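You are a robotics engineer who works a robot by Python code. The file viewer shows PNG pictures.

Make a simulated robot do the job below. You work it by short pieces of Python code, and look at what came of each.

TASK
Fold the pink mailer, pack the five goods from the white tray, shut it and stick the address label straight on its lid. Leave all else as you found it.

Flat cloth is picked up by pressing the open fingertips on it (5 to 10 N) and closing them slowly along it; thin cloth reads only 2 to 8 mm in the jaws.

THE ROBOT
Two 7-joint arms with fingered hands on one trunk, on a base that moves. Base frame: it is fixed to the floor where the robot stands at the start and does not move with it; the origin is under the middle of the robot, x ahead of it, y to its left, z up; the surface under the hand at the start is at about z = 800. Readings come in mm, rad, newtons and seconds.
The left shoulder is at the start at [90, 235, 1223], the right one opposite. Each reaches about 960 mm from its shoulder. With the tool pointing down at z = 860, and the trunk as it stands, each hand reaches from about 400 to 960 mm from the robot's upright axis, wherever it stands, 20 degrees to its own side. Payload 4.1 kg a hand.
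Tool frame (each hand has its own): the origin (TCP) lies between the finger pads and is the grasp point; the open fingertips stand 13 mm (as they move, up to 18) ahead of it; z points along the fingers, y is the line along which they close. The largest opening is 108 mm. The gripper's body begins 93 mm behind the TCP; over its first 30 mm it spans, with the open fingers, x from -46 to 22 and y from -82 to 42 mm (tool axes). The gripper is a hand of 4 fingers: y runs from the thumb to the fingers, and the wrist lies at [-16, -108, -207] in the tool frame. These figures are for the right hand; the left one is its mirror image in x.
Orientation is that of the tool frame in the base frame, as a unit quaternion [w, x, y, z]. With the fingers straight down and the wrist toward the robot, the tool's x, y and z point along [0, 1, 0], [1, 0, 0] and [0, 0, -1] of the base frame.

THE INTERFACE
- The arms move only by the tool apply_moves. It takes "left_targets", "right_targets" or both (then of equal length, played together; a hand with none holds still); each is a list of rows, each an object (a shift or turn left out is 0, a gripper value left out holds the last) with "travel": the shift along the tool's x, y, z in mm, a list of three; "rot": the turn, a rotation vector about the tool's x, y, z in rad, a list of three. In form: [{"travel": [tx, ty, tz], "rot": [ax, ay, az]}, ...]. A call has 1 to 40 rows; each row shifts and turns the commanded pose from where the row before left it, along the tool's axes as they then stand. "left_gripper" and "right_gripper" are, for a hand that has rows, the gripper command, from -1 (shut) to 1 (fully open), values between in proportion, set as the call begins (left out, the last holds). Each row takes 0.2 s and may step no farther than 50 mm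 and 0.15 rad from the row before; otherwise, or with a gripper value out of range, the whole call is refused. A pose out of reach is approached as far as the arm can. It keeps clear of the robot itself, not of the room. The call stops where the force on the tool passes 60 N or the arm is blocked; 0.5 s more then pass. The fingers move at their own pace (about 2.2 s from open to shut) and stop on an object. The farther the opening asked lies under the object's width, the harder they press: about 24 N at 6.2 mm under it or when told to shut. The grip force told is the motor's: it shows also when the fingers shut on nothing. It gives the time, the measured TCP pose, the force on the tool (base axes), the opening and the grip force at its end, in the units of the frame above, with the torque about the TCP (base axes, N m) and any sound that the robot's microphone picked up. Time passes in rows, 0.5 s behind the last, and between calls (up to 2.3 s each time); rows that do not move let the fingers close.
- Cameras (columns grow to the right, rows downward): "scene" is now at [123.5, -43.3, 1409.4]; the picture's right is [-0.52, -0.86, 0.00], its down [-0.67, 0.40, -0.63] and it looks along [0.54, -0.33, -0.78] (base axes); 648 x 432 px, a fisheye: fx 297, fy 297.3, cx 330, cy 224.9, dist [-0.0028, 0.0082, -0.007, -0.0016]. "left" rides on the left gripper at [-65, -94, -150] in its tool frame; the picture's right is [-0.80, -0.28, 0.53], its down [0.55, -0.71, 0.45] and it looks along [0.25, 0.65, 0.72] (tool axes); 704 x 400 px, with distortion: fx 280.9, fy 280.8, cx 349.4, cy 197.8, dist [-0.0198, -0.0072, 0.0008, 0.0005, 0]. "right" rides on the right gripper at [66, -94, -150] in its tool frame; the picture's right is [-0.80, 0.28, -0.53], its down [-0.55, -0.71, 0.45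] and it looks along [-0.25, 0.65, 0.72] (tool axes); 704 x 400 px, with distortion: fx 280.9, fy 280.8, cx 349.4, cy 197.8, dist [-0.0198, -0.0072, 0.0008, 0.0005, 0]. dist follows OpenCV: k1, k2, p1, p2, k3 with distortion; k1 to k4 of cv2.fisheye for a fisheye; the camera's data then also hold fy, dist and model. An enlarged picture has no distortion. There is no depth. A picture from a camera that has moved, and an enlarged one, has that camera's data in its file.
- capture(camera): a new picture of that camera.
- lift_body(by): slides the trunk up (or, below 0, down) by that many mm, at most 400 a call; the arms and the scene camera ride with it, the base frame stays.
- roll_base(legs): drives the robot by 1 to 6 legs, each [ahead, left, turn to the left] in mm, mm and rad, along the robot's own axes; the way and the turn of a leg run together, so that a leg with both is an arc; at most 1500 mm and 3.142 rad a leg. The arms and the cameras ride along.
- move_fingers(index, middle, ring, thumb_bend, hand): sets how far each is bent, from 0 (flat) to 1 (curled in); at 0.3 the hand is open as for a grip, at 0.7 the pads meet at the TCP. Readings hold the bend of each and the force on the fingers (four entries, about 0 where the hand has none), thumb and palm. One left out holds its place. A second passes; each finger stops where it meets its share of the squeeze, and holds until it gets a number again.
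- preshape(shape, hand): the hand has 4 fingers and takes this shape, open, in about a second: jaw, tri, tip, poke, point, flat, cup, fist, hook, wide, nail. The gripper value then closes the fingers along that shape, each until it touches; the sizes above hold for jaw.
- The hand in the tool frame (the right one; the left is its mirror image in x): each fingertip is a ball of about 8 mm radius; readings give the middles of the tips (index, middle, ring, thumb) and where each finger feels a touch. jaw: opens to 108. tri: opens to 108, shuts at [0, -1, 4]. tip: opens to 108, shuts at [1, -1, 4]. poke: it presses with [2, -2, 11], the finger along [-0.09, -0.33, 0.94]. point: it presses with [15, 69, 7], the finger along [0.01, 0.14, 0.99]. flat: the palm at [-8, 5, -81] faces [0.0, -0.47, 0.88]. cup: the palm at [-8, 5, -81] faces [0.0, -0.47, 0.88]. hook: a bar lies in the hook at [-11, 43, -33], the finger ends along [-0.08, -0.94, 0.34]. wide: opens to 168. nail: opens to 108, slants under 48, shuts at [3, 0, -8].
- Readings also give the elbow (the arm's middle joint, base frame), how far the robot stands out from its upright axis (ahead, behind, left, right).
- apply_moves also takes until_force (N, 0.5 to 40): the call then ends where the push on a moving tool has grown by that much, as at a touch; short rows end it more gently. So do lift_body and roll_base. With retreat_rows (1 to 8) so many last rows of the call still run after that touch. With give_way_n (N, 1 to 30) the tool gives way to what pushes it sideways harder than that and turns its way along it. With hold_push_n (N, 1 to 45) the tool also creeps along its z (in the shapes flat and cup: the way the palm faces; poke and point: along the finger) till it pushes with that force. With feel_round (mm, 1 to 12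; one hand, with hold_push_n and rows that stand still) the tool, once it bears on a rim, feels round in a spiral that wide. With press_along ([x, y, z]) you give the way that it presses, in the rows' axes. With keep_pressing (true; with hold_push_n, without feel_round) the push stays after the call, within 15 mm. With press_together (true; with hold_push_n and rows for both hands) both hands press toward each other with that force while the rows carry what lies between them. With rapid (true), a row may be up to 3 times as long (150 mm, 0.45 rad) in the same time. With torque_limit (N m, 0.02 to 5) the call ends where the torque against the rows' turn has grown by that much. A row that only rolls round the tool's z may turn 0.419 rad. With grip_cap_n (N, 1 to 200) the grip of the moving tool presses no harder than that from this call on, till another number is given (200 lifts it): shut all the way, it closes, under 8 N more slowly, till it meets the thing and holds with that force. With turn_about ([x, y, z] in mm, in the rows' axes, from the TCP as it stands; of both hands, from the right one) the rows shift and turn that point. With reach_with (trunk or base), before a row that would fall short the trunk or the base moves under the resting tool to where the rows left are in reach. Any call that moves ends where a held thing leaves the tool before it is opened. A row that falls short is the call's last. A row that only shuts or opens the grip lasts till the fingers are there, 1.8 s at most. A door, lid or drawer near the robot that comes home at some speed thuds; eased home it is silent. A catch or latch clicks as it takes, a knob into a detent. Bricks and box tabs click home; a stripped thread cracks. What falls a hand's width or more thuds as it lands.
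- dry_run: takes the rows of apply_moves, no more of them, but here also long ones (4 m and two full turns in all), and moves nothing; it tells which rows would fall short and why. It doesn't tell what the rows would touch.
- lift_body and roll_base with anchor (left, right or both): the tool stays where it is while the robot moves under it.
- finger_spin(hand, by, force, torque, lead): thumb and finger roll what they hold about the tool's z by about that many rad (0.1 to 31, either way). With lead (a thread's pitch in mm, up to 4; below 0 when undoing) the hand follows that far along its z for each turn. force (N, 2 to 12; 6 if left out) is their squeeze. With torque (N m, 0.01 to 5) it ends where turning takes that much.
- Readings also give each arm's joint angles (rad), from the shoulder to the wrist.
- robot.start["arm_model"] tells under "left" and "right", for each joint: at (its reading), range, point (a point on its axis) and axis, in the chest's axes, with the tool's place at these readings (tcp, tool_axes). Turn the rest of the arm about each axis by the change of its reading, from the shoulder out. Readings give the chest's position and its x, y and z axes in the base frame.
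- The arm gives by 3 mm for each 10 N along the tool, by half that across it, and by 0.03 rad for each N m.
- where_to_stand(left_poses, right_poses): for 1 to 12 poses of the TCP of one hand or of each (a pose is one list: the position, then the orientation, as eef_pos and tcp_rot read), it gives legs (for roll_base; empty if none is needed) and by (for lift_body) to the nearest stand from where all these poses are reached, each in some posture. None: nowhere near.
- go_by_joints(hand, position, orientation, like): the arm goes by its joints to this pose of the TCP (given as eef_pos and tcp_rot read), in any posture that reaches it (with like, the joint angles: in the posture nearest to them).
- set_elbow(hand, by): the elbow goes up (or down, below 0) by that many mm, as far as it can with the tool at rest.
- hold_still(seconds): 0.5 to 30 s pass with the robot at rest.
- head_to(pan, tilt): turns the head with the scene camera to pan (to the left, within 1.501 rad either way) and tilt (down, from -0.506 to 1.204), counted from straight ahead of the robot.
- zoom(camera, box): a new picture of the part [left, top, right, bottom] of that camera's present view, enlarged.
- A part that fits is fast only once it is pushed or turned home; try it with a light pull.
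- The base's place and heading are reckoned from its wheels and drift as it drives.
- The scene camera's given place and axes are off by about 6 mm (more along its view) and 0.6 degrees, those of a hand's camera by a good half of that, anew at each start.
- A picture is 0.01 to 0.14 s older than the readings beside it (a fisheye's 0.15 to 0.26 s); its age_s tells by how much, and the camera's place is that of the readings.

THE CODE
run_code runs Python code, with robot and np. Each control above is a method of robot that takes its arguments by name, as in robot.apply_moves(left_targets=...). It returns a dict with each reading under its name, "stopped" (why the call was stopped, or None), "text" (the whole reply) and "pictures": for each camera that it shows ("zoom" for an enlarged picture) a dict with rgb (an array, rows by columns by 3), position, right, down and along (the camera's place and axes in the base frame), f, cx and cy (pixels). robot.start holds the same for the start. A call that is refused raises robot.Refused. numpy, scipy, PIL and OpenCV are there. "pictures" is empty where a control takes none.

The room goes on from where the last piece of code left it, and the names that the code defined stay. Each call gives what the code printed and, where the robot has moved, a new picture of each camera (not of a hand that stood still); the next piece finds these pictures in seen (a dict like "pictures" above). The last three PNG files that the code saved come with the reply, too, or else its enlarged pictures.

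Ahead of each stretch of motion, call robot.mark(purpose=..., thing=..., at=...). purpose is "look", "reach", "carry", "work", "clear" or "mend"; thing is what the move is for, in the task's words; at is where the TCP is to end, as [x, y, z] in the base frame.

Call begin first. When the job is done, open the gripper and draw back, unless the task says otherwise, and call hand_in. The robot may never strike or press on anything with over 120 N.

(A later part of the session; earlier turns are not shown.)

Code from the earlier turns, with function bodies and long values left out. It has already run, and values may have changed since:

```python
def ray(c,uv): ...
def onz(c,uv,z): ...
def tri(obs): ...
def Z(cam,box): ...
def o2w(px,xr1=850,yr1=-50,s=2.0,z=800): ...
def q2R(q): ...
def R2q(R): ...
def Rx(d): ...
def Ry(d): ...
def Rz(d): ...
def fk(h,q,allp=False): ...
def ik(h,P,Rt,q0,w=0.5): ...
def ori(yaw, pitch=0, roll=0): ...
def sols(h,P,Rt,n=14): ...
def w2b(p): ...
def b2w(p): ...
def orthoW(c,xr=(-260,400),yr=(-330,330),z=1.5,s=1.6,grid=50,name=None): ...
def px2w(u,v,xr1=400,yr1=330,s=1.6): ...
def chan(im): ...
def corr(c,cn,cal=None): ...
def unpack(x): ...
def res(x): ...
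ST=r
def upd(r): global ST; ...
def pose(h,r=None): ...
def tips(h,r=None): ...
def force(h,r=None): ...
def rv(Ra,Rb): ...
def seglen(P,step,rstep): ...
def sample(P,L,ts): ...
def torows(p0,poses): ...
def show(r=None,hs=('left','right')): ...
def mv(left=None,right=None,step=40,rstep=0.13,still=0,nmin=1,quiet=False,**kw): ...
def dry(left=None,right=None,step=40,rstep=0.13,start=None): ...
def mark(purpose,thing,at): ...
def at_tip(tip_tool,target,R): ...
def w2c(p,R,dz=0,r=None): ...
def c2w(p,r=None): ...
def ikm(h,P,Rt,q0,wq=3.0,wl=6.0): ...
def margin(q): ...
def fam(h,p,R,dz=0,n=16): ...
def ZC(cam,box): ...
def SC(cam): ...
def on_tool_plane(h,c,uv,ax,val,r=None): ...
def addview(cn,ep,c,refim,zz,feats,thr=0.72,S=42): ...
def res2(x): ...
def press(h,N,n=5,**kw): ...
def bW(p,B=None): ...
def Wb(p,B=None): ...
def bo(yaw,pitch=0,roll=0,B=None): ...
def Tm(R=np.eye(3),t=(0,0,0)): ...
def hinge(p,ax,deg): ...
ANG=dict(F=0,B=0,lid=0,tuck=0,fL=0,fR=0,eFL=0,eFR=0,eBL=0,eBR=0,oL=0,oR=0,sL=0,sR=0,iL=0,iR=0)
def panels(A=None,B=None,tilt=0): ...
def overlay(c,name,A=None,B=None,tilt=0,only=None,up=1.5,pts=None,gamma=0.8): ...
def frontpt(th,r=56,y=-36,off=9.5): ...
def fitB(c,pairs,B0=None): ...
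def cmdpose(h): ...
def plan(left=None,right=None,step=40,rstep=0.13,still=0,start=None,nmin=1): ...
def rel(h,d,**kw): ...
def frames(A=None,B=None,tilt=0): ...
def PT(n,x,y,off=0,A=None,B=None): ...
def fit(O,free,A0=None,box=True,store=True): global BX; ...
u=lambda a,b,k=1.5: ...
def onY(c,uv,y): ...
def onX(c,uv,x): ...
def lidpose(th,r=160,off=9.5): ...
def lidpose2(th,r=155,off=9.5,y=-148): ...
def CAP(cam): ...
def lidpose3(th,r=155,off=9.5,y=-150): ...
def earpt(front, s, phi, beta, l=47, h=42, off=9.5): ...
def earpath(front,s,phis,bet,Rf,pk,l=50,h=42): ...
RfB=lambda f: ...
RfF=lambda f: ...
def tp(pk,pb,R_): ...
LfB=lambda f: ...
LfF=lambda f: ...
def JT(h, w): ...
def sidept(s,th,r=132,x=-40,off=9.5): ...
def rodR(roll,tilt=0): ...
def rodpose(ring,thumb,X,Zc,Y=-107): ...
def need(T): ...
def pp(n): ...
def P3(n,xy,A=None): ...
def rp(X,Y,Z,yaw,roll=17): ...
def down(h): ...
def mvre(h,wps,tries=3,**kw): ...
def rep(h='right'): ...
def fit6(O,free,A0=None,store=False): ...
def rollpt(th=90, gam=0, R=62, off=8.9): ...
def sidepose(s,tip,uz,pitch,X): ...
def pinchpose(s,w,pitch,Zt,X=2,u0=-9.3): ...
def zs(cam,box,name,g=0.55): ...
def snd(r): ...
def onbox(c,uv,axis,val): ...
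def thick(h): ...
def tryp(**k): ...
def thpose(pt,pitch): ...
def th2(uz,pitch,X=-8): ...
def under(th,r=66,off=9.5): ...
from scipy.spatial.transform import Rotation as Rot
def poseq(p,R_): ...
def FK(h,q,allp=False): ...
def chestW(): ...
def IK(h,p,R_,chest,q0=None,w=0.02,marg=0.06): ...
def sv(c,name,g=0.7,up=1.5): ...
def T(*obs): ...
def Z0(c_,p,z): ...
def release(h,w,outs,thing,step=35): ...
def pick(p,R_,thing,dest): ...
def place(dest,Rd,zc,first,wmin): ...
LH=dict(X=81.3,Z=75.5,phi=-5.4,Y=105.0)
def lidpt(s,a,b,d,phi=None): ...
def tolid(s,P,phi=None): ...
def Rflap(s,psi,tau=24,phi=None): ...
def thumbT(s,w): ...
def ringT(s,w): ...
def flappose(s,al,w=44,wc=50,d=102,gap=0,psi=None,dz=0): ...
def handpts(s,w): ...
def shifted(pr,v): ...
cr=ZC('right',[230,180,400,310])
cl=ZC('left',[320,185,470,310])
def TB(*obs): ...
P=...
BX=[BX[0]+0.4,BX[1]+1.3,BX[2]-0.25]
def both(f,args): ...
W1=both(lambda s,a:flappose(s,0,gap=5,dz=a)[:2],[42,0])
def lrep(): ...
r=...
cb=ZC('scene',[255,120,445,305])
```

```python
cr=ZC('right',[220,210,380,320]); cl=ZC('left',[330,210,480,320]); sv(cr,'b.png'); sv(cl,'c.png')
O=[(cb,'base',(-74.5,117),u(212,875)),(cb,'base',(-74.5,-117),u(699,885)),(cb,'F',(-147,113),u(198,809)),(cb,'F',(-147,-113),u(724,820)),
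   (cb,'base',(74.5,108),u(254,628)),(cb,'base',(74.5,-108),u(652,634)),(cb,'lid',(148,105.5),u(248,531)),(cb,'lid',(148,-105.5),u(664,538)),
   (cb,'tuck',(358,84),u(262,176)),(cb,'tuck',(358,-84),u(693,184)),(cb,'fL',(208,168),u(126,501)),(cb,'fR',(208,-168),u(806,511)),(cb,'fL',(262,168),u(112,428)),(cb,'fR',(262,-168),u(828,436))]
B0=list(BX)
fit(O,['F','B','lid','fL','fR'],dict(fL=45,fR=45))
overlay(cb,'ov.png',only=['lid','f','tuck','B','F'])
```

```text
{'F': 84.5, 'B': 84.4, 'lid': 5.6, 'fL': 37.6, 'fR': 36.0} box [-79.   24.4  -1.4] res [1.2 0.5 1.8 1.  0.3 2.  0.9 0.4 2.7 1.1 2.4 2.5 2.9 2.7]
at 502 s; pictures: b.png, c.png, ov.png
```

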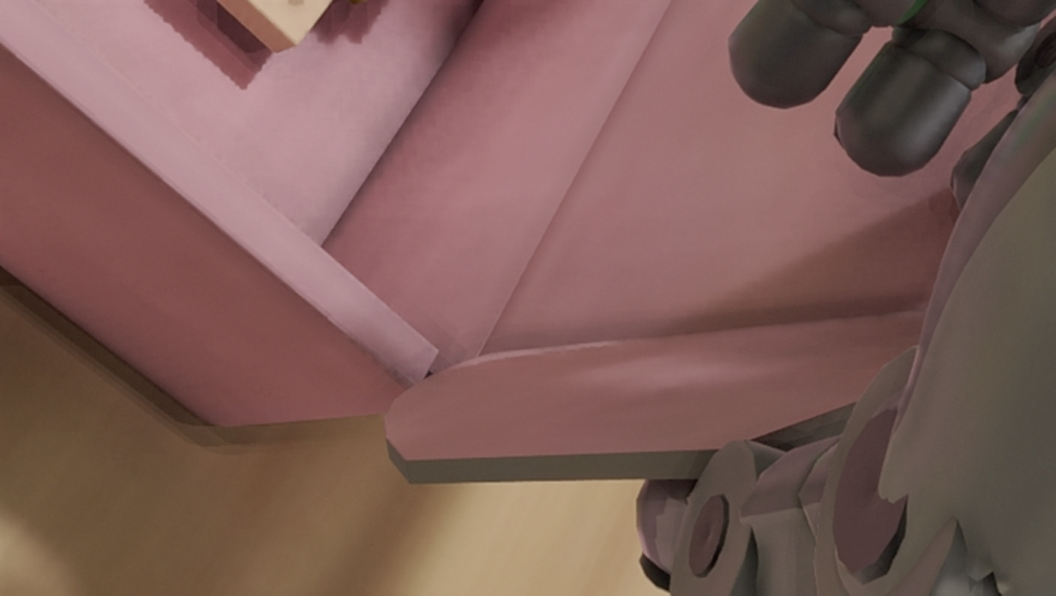

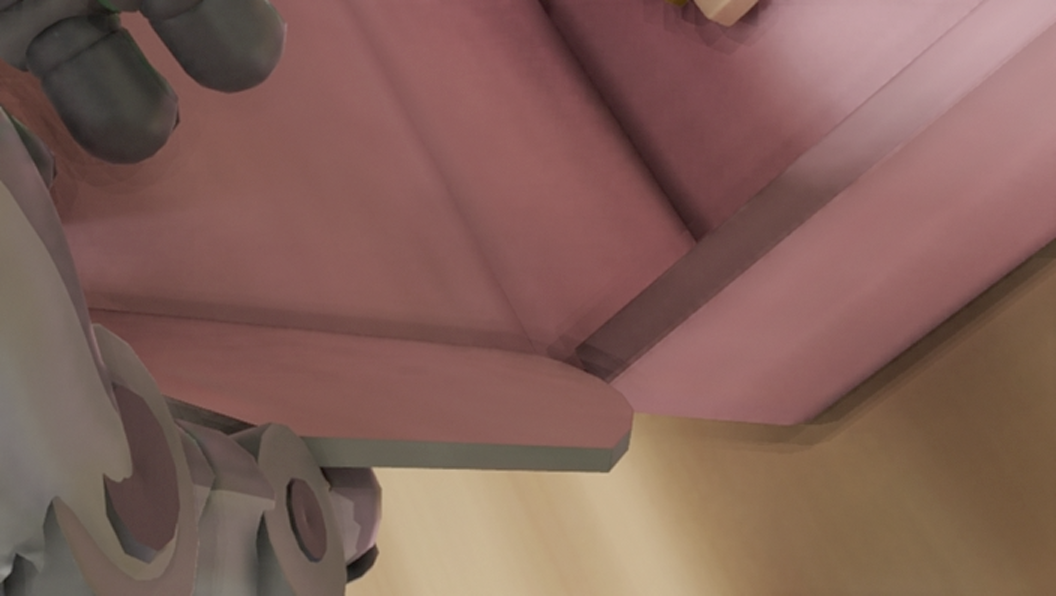

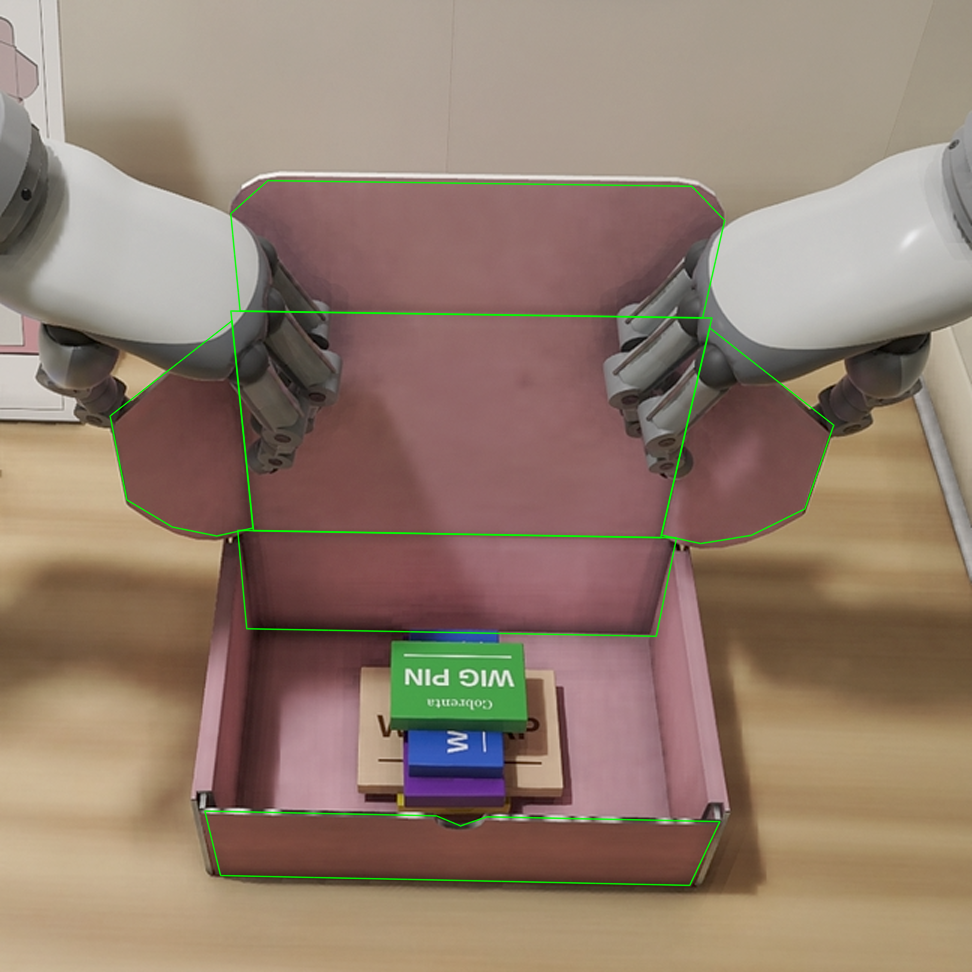

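```python
LH.update(X=81.5,phi=0.)
P={'R low':TB((cb,(806,511)),(cr,(408,460))),'L low':TB((cb,(126,501)),(cl,(612,449))),'R top':TB((cb,(828,436)),(cr,(716,451))),'L top':TB((cb,(112,428)),(cl,(300,437))),
'R strip in':TB((cb,(674,551)),(cr,(438,350))),'L strip in':TB((cb,(241,543)),(cl,(576,347))),
'R crease':TB((cb,(664,538)),(cr,(481,353))),'L crease':TB((cb,(248,531)),(cl,(533,348)))}
for k,v in P.items(): print(k,v,tolid(1 if k[0]=='L' else -1,v[0]).round(1))
lrep()
print(ST['left_touch'],ST['right_touch'],ST['left_fingertips'],ST['right_fingertips'])
```

```text
R low (array([  34.1, -152.5,  147.3]), [0.1, 0.1]) [ 47.  -47.4  72.3]
L low (array([ 35.6, 153.7, 142.7]), [1.3, 1.3]) [ 48.2 -45.9  67.7]
R top (array([  35.9, -151.3,  193.8]), [1.1, 1.1]) [ 45.8 -45.6 118.8]
L top (array([ 36.9, 153. , 189.3]), [0.1, 0.1]) [ 47.5 -44.6 114.3]
R strip in (array([  68.5, -108.4,   79.6]), [0.7, 0.7]) [  2.9 -13.    4.6]
L strip in (array([ 72.2, 109.4,  74.2]), [0.5, 0.5]) [ 3.9 -9.3 -0.8]
R crease (array([  75.9, -104.1,   80.9]), [0.5, 0.5]) [-1.4 -5.6  5.9]
L crease (array([ 77.8, 106. ,  77.4]), [0.3, 0.3]) [ 0.5 -3.7  2.4]
left F [-0.1  0.8 -0.1] ff [0.0, 0.0, 2.3, 0.1, 2.2, 0.0] w 43.2 tips(a,b,d) [[-14.9, -41.3, 97.9], [-16.2, -23.1, 104.1], [-15.7, -7.2, 113.4], [44.7, -28.1, 102.3]]
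right F [ 0.3 -2.1 -0.2] ff [0.0, 0.0, 1.8, 0.0, 2.2, 0.1] w 44.6 tips(a,b,d) [[-17.2, -42.5, 98.1], [-18.9, -25.0, 104.3], [-19.2, -9.3, 112.6], [41.8, -29.1, 102.6]]
None
[None, None, [32.7, 28.8, 6.4], [-2.7, -27.7, -2.8]] [None, None, [-32.1, 27.7, 7.8], [2.9, -27.4, -4.9]] [[-8.9, 30.1, 3.8], [10.4, 30.4, 3.7], [28.4, 29.0, -0.2], [2.1, -30.2, 3.4]] [[9.1, 29.4, 3.7], [-9.5, 29.9, 3.4], [-27.0, 29.1, 0.5], [-1.1, -30.3, 3.5]]
at 502 s; pictures: none, as the robot has not moved
```

```python
LH.update(X=80.5,phi=-3.)
W2=both(lambda s,a:flappose(s,a,dz=1.5)[:2],[54,66,78])
r=mv(**W2,step=7,rstep=0.08,quiet=True); snd(r); lrep()
cb=ZC('scene',[255,120,445,305]); sv(cb,'a.png')
cr=ZC('right',[220,200,390,320]); cl=ZC('left',[320,200,490,320]); sv(cr,'b.png'); sv(cl,'c.png')
```

```text
left F [ 0.2  2.9 -1.1] ff [0.1, 0.0, 0.0, 0.0, 2.8, 0.0] w 44.2 tips(a,b,d) [[-38.6, -57.7, 98.2], [-38.8, -40.1, 106.2], [-38.6, -25.4, 116.8], [23.0, -47.3, 104.3]]
right F [-0.5 -3.3  0.8] ff [0.1, 0.0, 0.1, 0.0, 2.6, 0.0] w 43.5 tips(a,b,d) [[-36.0, -56.5, 97.8], [-36.4, -39.6, 105.6], [-35.9, -23.7, 116.5], [23.4, -45.9, 101.3]]
None
at 504 s; pictures: scene, right, left, a.png, b.png, c.png
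```

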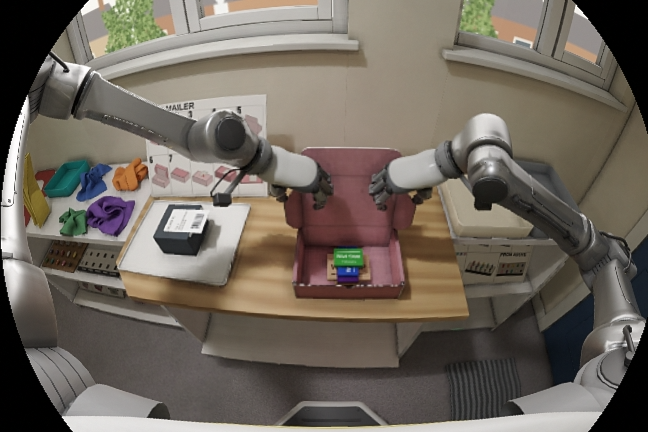

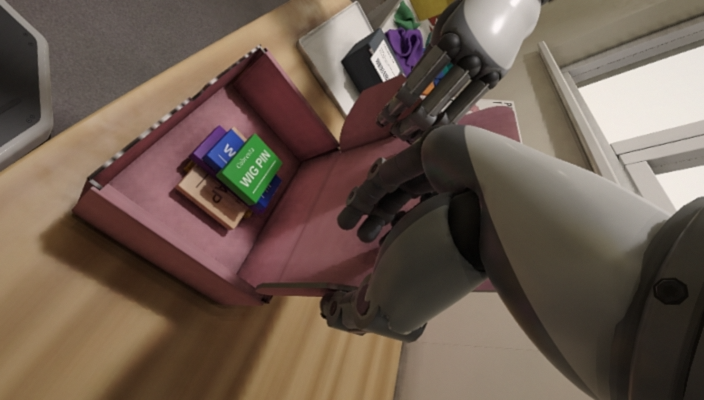

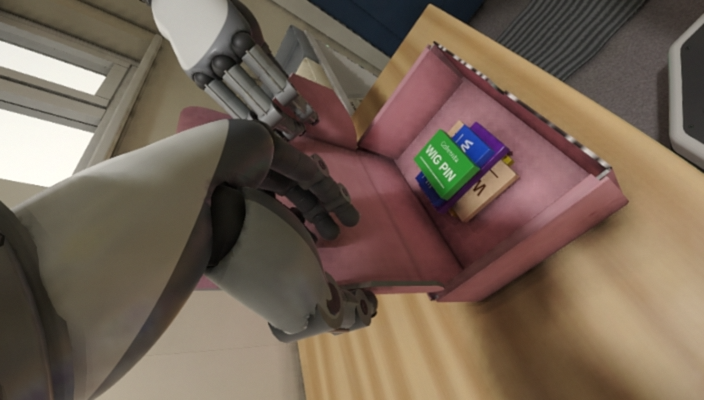

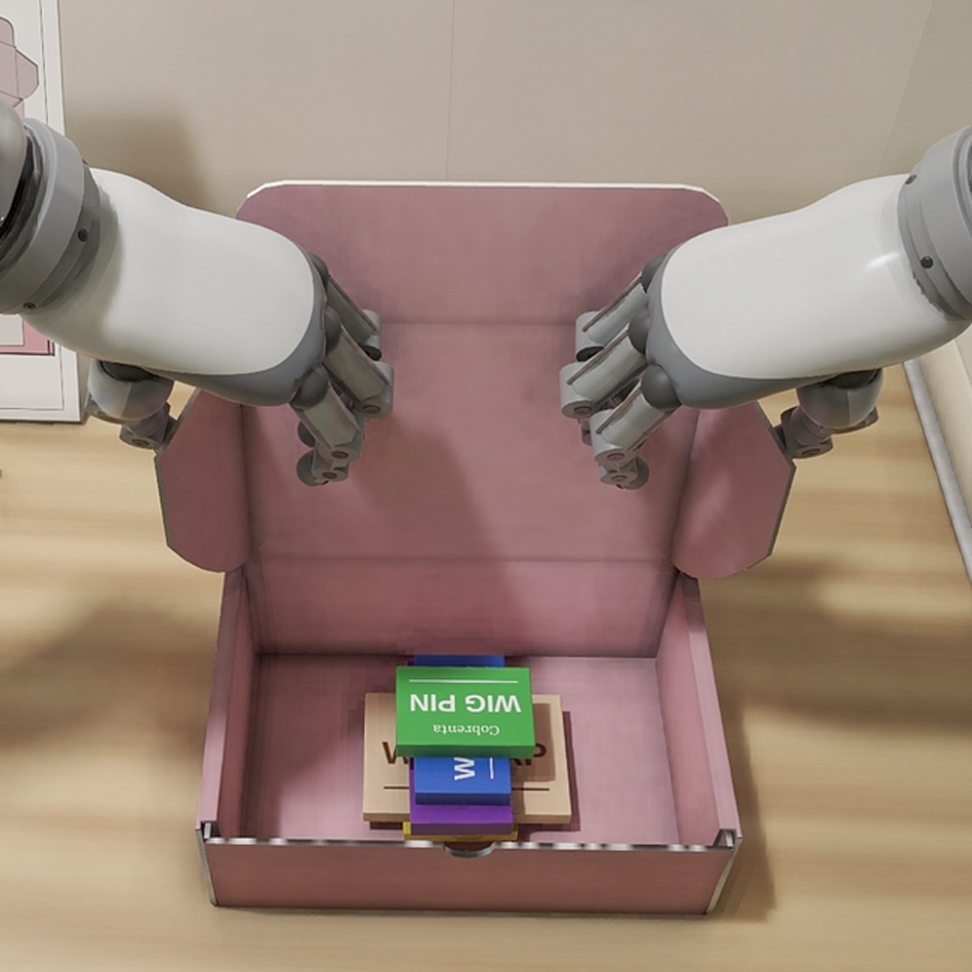

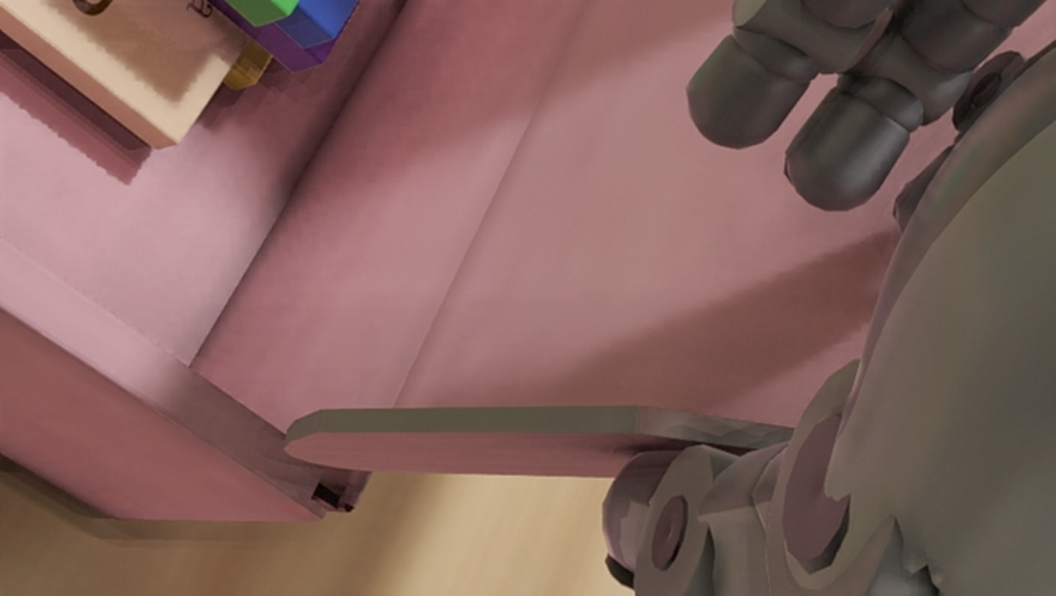

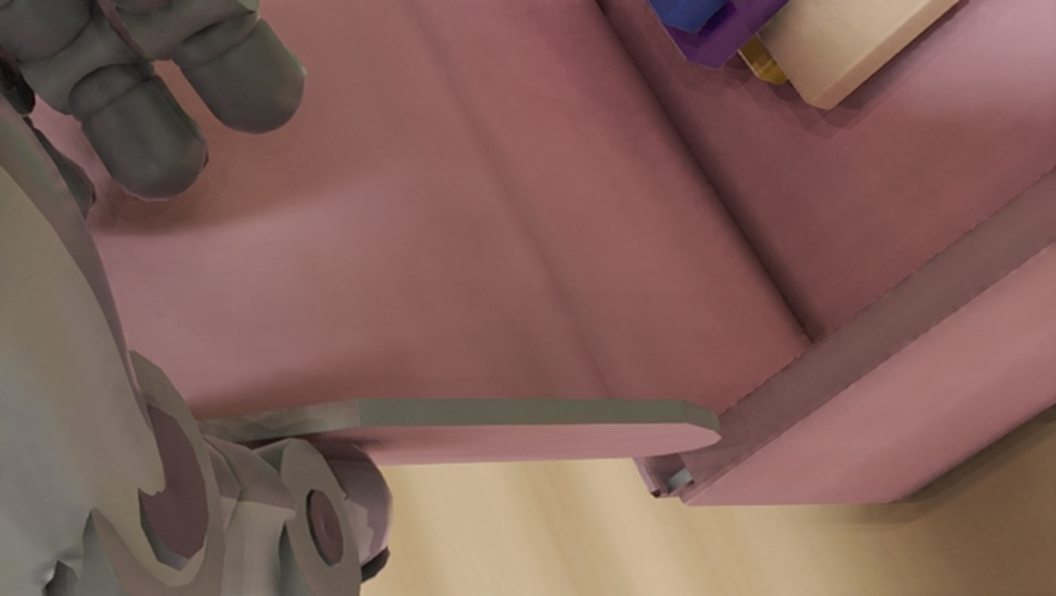

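```python
def fitlid(O,A0=None):
    fit(O,['F','B','lid','fL','fR'],A0)
    H=P3('lid',(148,0)); LH.update(X=float(H[0]),phi=ANG['B']+ANG['lid']-90); print(LH)
O=[(cb,'base',(-74.5,117),u(215,905)),(cb,'base',(-74.5,-117),u(709,913)),(cb,'F',(-147,113),u(204,840)),(cb,'F',(-147,-113),u(734,849)),
   (cb,'base',(74.5,108),u(260,653)),(cb,'base',(74.5,-108),u(657,658)),(cb,'lid',(148,105.5),u(252,557)),(cb,'lid',(148,-105.5),u(672,562)),
   (cb,'tuck',(358,84),u(268,187)),(cb,'tuck',(358,-84),u(696,191)),(cb,'fL',(210,170),u(168,545)),(cb,'fR',(210,-170),u(773,553)),(cb,'fL',(262,170),u(157,459)),(cb,'fR',(262,-170),u(793,467)),
   (cr,'fR',(210,-170),u(320,418)),(cr,'fR',(262,-170),u(637,418)),(cl,'fL',(210,170),u(685,411)),(cl,'fL',(262,170),u(358,412))]
fitlid(O,dict(fL=72,fR=72)); lrep()
overlay(cb,'ov.png',only=['lid','f','tuck','B','F'])
print(ST['left_touch'],ST['right_touch'])
```

```text
{'F': 85.3, 'B': 85.5, 'lid': -0.8, 'fL': 63.9, 'fR': 66.5} box [-94.7  21.8  -0.9] res [0.9 1.  1.3 0.4 2.6 1.1 0.4 0.4 3.2 2.8 2.2 3.5 0.4 0.9 3.5 3.2 0.7 1.5]
{'X': 80.47876254596561, 'Z': 75.0, 'phi': -5.2394792479296655, 'Y': 105.5}
left F [ 0.2  2.9 -1.1] ff [0.1, 0.0, 0.0, 0.0, 2.8, 0.0] w 44.2 tips(a,b,d) [[-36.0, -45.3, 97.3], [-36.4, -28.1, 106.0], [-36.3, -13.8, 117.2], [25.4, -34.6, 103.9]]
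right F [-0.5 -3.3  0.8] ff [0.1, 0.0, 0.1, 0.0, 2.6, 0.0] w 43.5 tips(a,b,d) [[-38.6, -45.2, 96.9], [-38.8, -28.6, 105.4], [-38.1, -13.2, 116.9], [20.9, -35.3, 100.8]]
None
[None, None, None, [-0.8, -24.8, 2.3]] [None, None, None, [-0.4, -24.7, 2.3]]
at 504 s; pictures: ov.png
```

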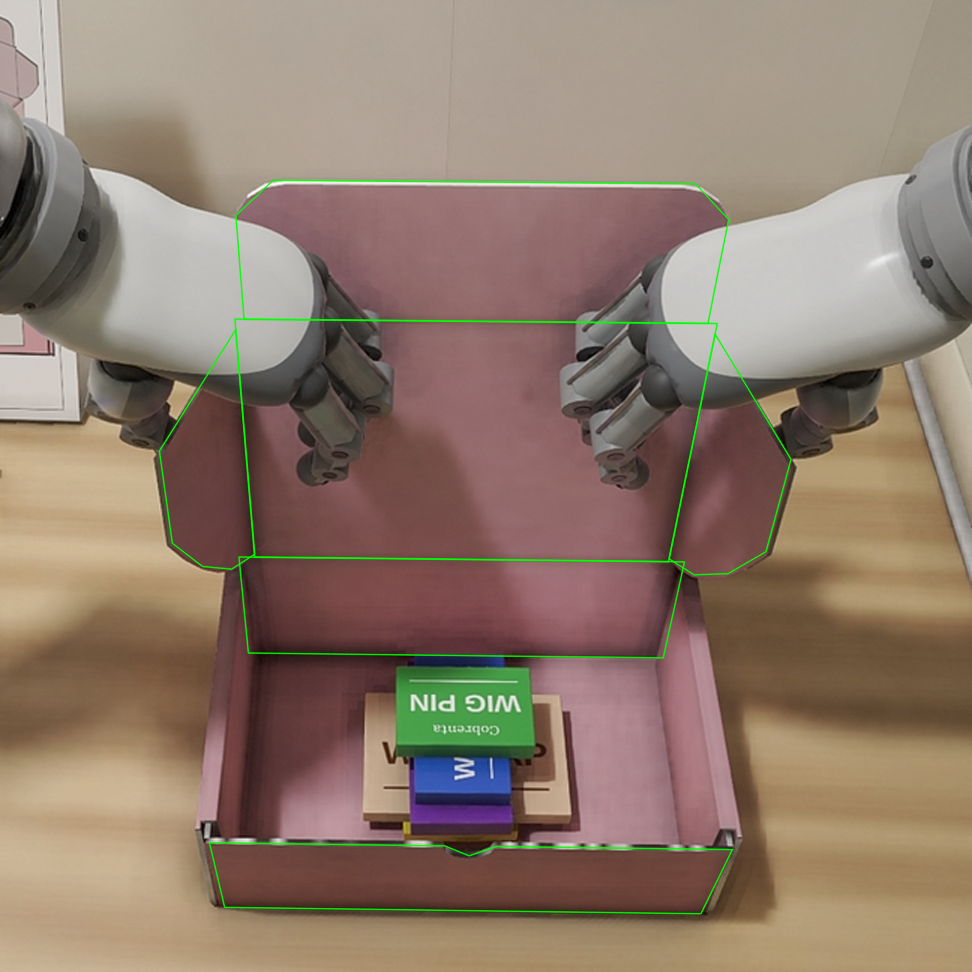

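```python
def gripflap(s,a=-4.,w=42,d=102,phi=None,tau=24):
    R_=Rflap(s,90,tau,phi); return tp(np.array([0,0,3.]),lidpt(s,a,-w,d,phi),R_)
W3=dict(left=[gripflap(1,d=103)],right=[gripflap(-1,d=102)])
r=mv(**W3,step=3,nmin=4,still=3,left_gripper=-1,right_gripper=-1,quiet=True); snd(r); lrep()
print(ST['left_fingertips'],ST['right_fingertips'])
cb=ZC('scene',[255,120,445,305]); sv(cb,'a.png')
cr=ZC('right',[220,190,390,310]); cl=ZC('left',[320,190,490,310]); sv(cr,'b.png'); sv(cl,'c.png')
```

```text
left F [ 0.5  2.4 -0.4] ff [0.0, 0.1, 1.5, 0.0, 3.3, 0.0] w 15.2 tips(a,b,d) [[-6.0, -48.4, 100.1], [-8.3, -31.8, 106.9], [-10.4, -17.3, 113.3], [16.2, -40.0, 103.1]]
right F [ 0.3 -1.7  0.8] ff [0.0, 0.0, 0.1, 0.0, 2.1, 0.0] w 14.4 tips(a,b,d) [[-10.5, -50.3, 96.2], [-9.1, -32.6, 105.6], [-8.6, -17.9, 116.8], [29.7, -40.1, 104.0]]
None
[[-7.5, 1.5, 1.1], [10.4, 3.7, 1.7], [26.3, 5.7, 1.9], [1.2, -20.7, 1.9]] [[9.7, 6.2, 5.3], [-10.3, 4.6, 4.1], [-28.3, 4.0, -0.1], [-2.6, -34.1, 2.4]]
at 507 s; pictures: scene, right, left, a.png, b.png, c.png
```

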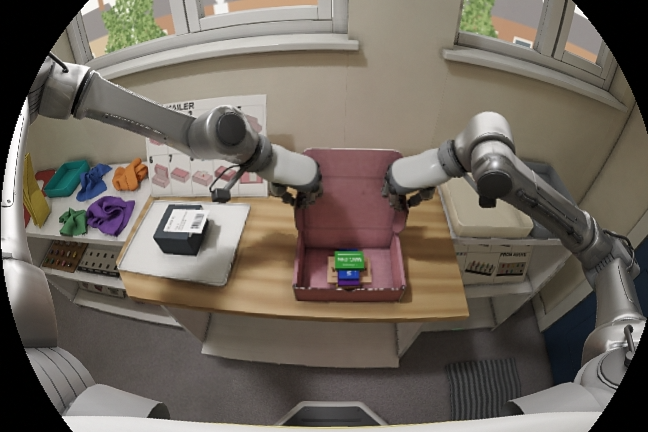

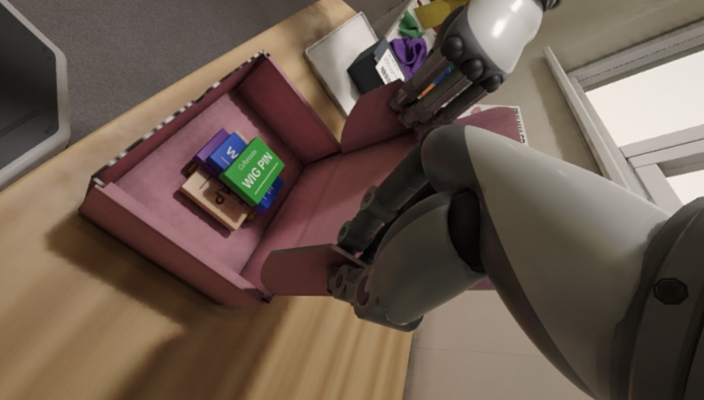

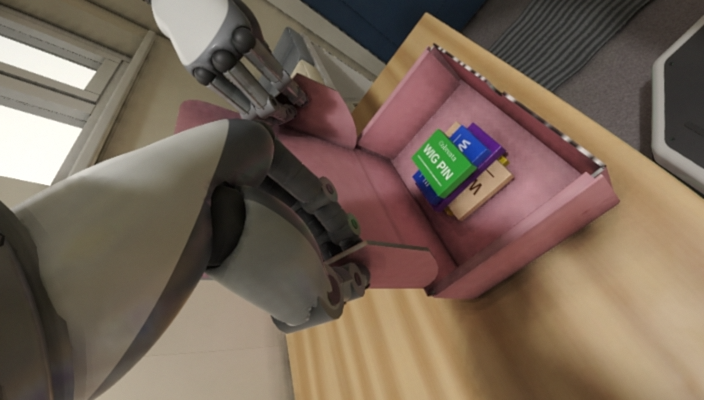

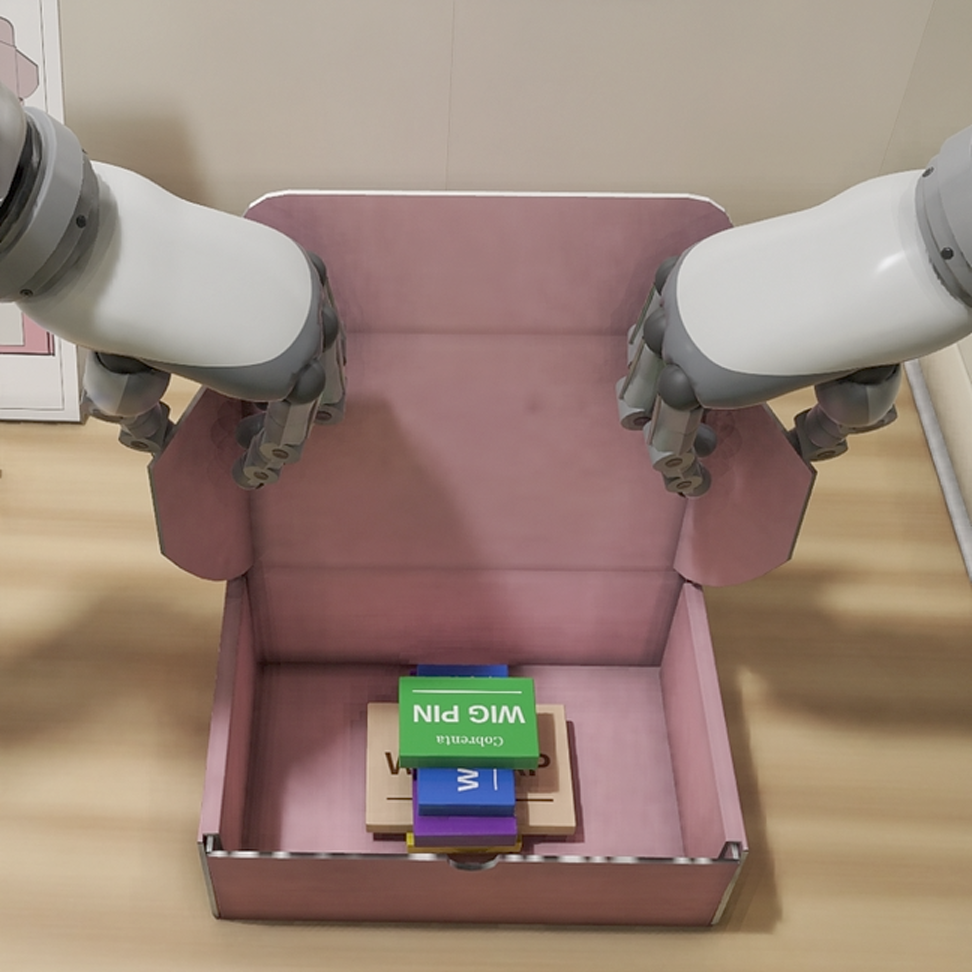

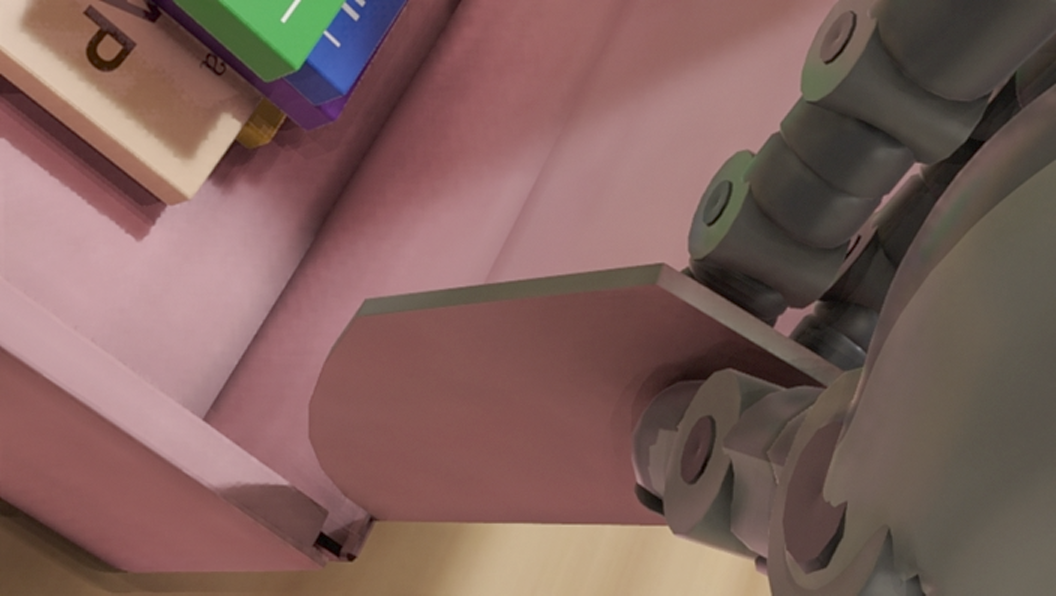

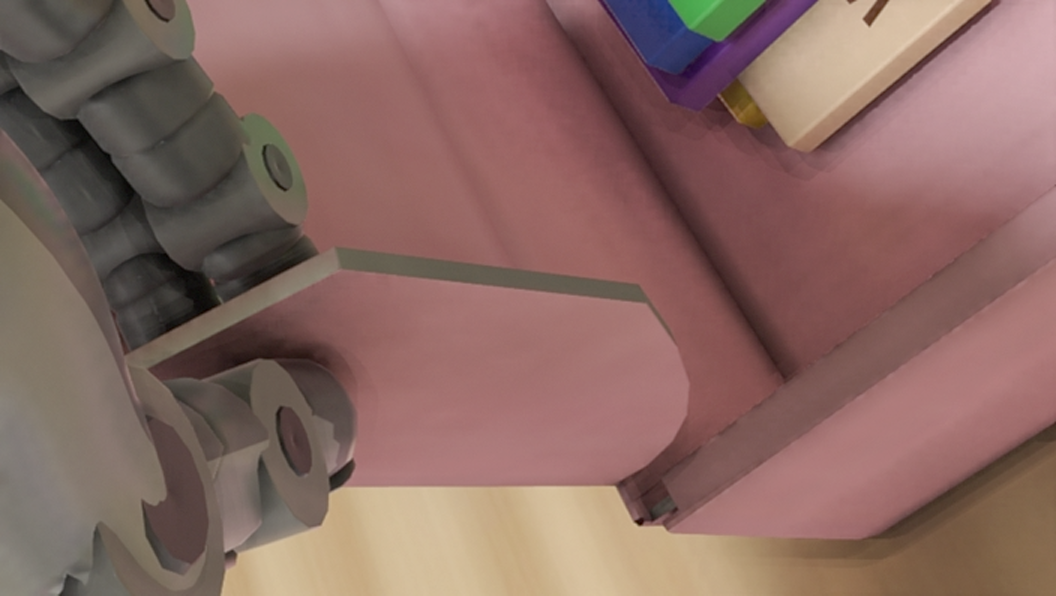

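```python
r=upd(robot.hold_still(seconds=0.5)); lrep()
print(ST['left_fingertips'],ST['right_fingertips'],ST['left_gripper_force'],ST['right_gripper_force'])
print(ST['left_touch'],ST['right_touch'])
cb=ZC('scene',[255,120,445,305]); sv(cb,'a.png')
cr=ZC('right',[220,190,390,310]); cl=ZC('left',[320,190,490,310]); sv(cr,'b.png'); sv(cl,'c.png')
```

```text
left F [ 0.4 -0.4  1.6] ff [11.2, 6.0, 2.1, 0.0, 19.2, 0.1] w 0.3 tips(a,b,d) [[0.8, -48.0, 100.8], [-2.0, -32.8, 106.6], [-6.8, -15.2, 117.4], [12.7, -40.5, 104.1]]
right F [-0.6  1.   1.1] ff [11.3, 6.5, 3.0, 0.0, 20.1, 0.0] w 0.1 tips(a,b,d) [[-1.7, -49.3, 100.7], [-3.1, -32.7, 107.7], [-5.4, -18.1, 117.4], [10.8, -43.5, 103.8]]
None
[[-8.3, -4.0, 1.5], [8.0, -1.4, 2.5], [28.5, 3.2, -0.1], [-0.2, -16.0, 1.7]] [[7.0, -3.5, 1.8], [-11.0, -2.2, 2.3], [-28.3, -0.1, -0.5], [0.6, -16.0, 1.4]] 24.3 24.1
[[-6.8, -8.8, 2.2], [8.8, -5.7, 3.0], [30.1, -2.8, 1.2], [-0.6, -11.0, 0.9]] [[5.3, -8.8, 2.1], [-10.8, -7.0, 3.9], [-29.0, -5.1, -0.9], [0.1, -11.2, 2.2]]
at 507 s; pictures: scene, right, left, a.png, b.png, c.png
```

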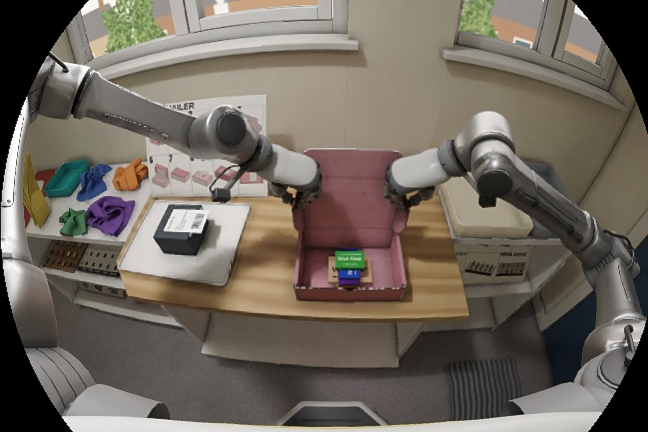

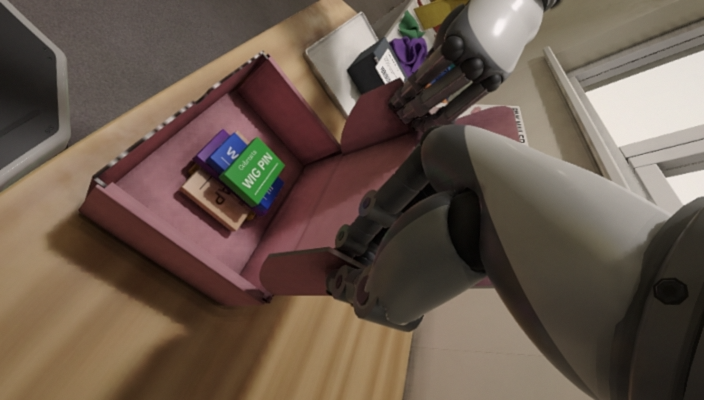

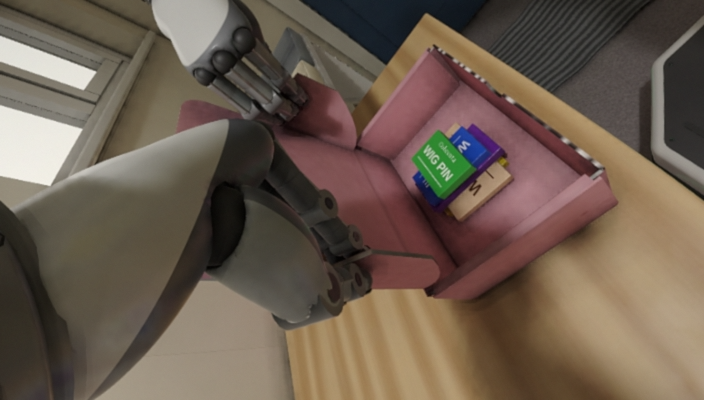

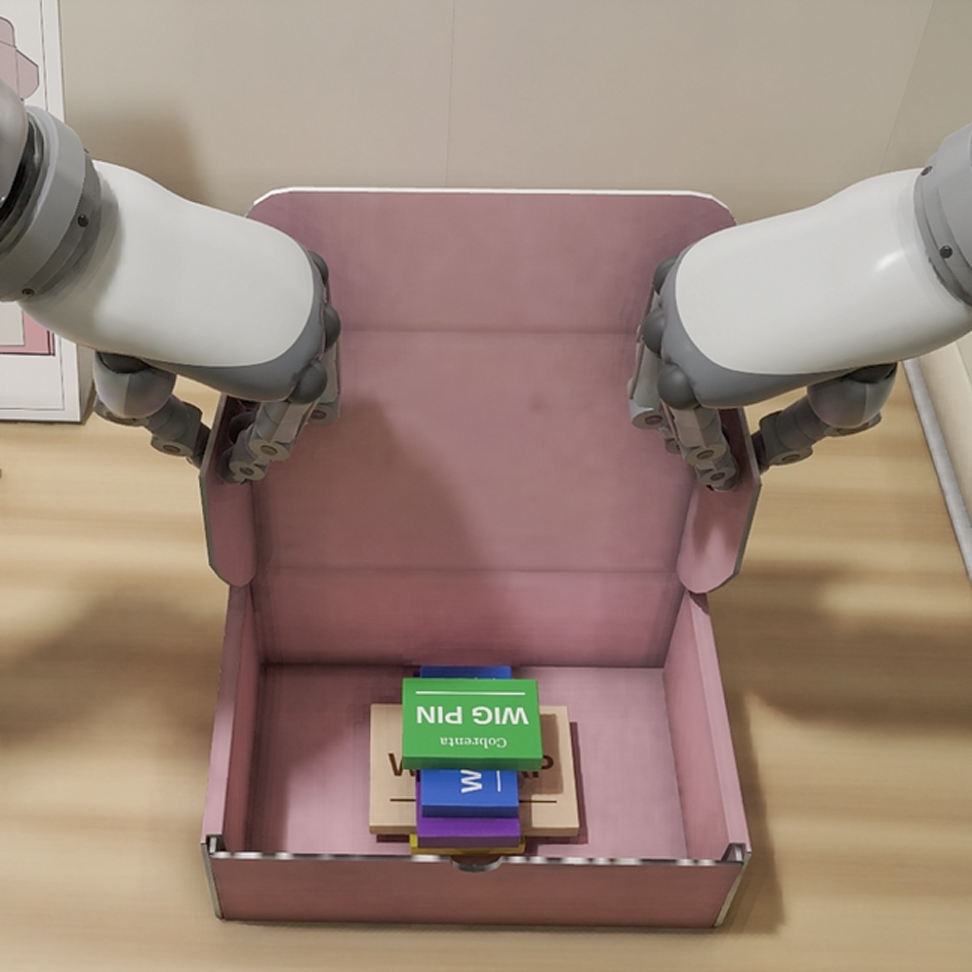

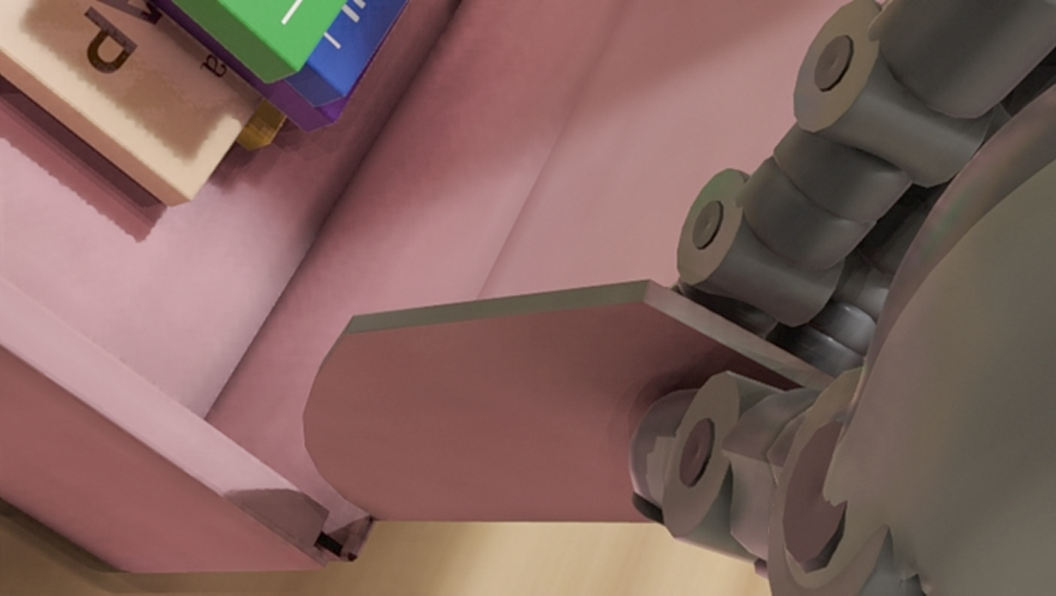

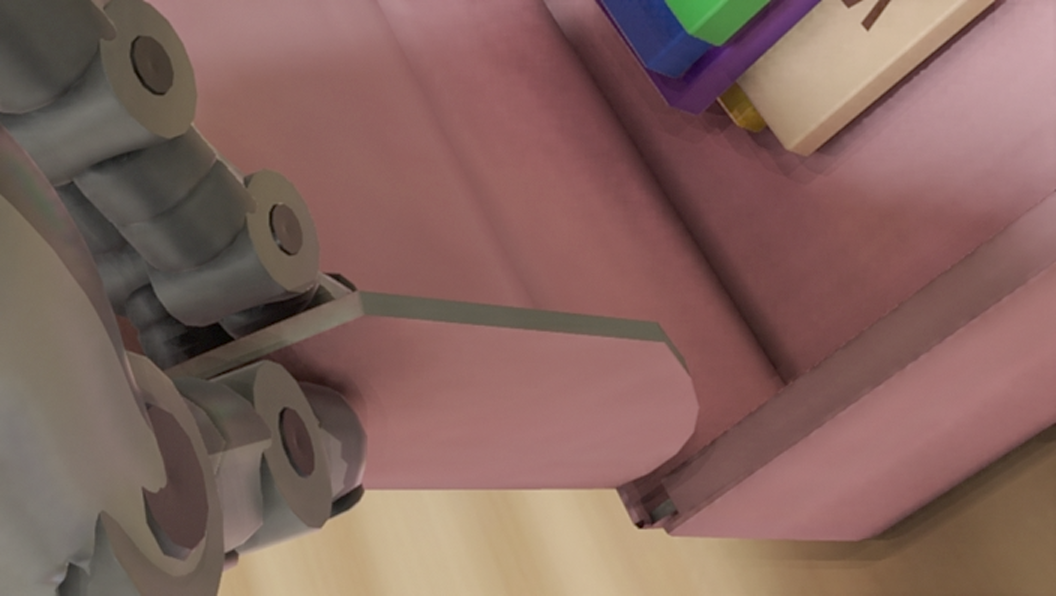

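```python
O=[(cb,'base',(-74.5,117),u(219,918)),(cb,'base',(-74.5,-117),u(720,925)),(cb,'F',(-147,113),u(211,853)),(cb,'F',(-147,-113),u(743,862)),
   (cb,'base',(74.5,108),u(262,662)),(cb,'base',(74.5,-108),u(664,667)),(cb,'lid',(148,105.5),u(256,567)),(cb,'lid',(148,-105.5),u(677,572)),
   (cb,'tuck',(358,84),u(283,193)),(cb,'tuck',(358,-84),u(700,197)),(cb,'fL',(210,170),u(212,563)),(cb,'fR',(210,-170),u(737,571)),(cb,'fL',(262,170),u(202,476)),(cb,'fR',(262,-170),u(758,483)),
   (cr,'fR',(210,-170),u(351,324)),(cr,'fR',(262,-170),u(646,291)),(cl,'fL',(210,170),u(662,332)),(cl,'fL',(262,170),u(361,303))]
fitlid(O,dict(fL=82,fR=82)); lrep()
def rotabout(pr,P0,axis,deg):
    Rr_=Rot.from_rotvec(np.array(axis,float)/np.linalg.norm(axis)*np.radians(deg)).as_matrix()
    return (P0+Rr_@(pr[0]-P0),Rr_@pr[1])
def swing(s,pr,dal,dphi,dz=0):
    A=bW(lidpt(s,0,0,0)); ax=bW(lidpt(s,0,0,100))-A
    q=rotabout(pr,A,ax,s*dal)
    H=bW((LH['X'],0,LH['Z'])); q=rotabout(q,H,Rz(BX[2])@np.array([0,-1.,0]),dphi)
    return (q[0]+[0,0,dz],q[1])
P0={1:cmdpose('left'),-1:cmdpose('right')}
DA={1:97-ANG['fL'],-1:97-ANG['fR']}
for s in (1,-1):
    for dp in (0,20,55):
        q=swing(s,P0[s],DA[s],dp); th=np.array(ST[('left' if s>0 else 'right')+'_fingertips'])
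        print(s,dp,[Wb(q[0]+q[1]@t).round(1).tolist() for t in th],'wrist',Wb(q[0]+q[1]@np.array([16*s,-108,-207])).round(),'cam',Wb(q[0]+q[1]@np.array([-66*s,-94,-150])).round())
tryp(**both(lambda s,a:swing(s,P0[s],DA[s],a),[0,10,20,30,40,50,56]))
```

```text
{'F': 85.5, 'B': 83.8, 'lid': 1.1, 'fL': 77.0, 'fR': 82.8} box [-101.3   18.9   -0.9] res [0.5 0.3 0.9 0.5 1.1 0.9 1.5 1.8 2.4 2.7 2.  1.1 1.9 0.1 2.3 1.9 2.2 2. ]
{'X': 82.74749734191636, 'Z': 75.0, 'phi': -5.194432765303532, 'Y': 105.5}
left F [ 0.4 -0.4  1.6] ff [11.2, 6.0, 2.1, 0.0, 19.2, 0.1] w 0.3 tips(a,b,d) [[3.8, -43.6, 101.3], [1.0, -28.4, 107.0], [-3.8, -10.8, 117.8], [15.7, -36.1, 104.5]]
right F [-0.6  1.   1.1] ff [11.3, 6.5, 3.0, 0.0, 20.1, 0.0] w 0.1 tips(a,b,d) [[-4.7, -45.0, 101.2], [-6.1, -28.4, 108.1], [-8.4, -13.8, 117.8], [7.8, -39.2, 104.2]]
None
1 0 [[49.8, 94.1, 179.7], [65.5, 96.8, 184.0], [84.6, 98.3, 193.1], [53.1, 107.9, 182.6]] wrist [-26. 169. 388.] cam [-77. 139. 307.]
1 20 [[16.0, 94.1, 162.1], [29.3, 96.8, 171.6], [44.1, 98.3, 186.6], [18.1, 107.9, 166.0]] wrist [-126.  169.  332.] cam [-147.  139.  238.]
1 55 [[-21.9, 94.1, 108.1], [-16.4, 96.8, 123.5], [-12.9, 98.3, 144.3], [-22.4, 107.9, 112.5]] wrist [-236.  169.  166.] cam [-199.  139.   77.]
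-1 0 [[49.6, -89.9, 179.6], [66.6, -92.6, 185.0], [82.1, -94.0, 193.3], [52.4, -103.4, 182.4]] wrist [ -20. -175.  387.] cam [ -74. -150.  306.]
-1 20 [[15.8, -89.9, 161.9], [30.0, -92.6, 172.9], [41.7, -94.0, 186.0], [17.5, -103.4, 165.5]] wrist [-120. -175.  333.] cam [-143. -150.  238.]
-1 55 [[-21.9, -89.9, 107.8], [-16.6, -92.6, 124.9], [-14.5, -94.0, 142.4], [-22.6, -103.4, 111.7]] wrist [-231. -175.  170.] cam [-196. -150.   79.]
every row is in reach
at 507 s; pictures: scene
```

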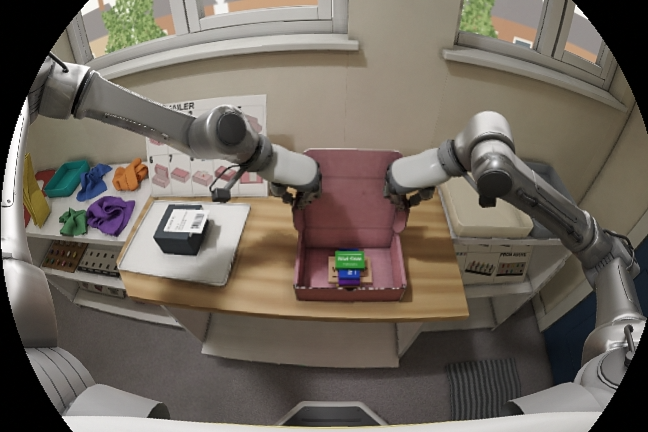

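```python
def swing2(s,pr,dal,dphi,dz=0,k=0.6):
    A=bW(lidpt(s,0,0,0)); ax=bW(lidpt(s,0,0,100))-A
    pin=pr[0]+pr[1]@np.array([0,-10,2.]); q=rotabout((pin,pr[1]),A,ax,s*dal); R2=rotabout(pr,A,ax,s*dal*k)[1]
    q=(q[0]-R2@np.array([0,-10,2.]),R2)
    H=bW((LH['X'],0,LH['Z'])); q=rotabout(q,H,Rz(BX[2])@np.array([0,-1.,0]),dphi)
    return (q[0]+[0,0,dz],q[1])
W=both(lambda s,a:swing2(s,P0[s],DA[s]*a[0],a[1],a[2]),[(0.5,0,0),(1,0,0),(1,10,-0.5),(1,20,-1)])
mark('work',"lid of the pink mailer, flaps into the box",W['left'][-1][0])
r=mv(**W,step=7,rstep=0.06,quiet=True); snd(r); lrep()
cb=ZC('scene',[255,130,445,315]); sv(cb,'a.png')
cr=ZC('right',[200,170,390,310]); cl=ZC('left',[320,170,510,310]); sv(cr,'b.png'); sv(cl,'c.png')
```

```text
left F [-1.5  3.9  5.2] ff [13.9, 5.6, 1.3, 0.0, 22.7, 0.1] w 0.3 tips(a,b,d) [[-9.9, -76.7, 78.8], [-8.1, -62.9, 89.5], [-6.7, -53.0, 104.5], [3.7, -74.3, 82.9]]
right F [-0.2  0.3  2.1] ff [10.7, 6.8, 3.2, 0.1, 20.6, 0.0] w 0.1 tips(a,b,d) [[-14.3, -75.2, 79.7], [-13.8, -62.1, 91.1], [-11.5, -52.8, 107.3], [-0.5, -70.7, 84.4]]
None
at 510 s; pictures: scene, right, left, a.png, b.png, c.png
```

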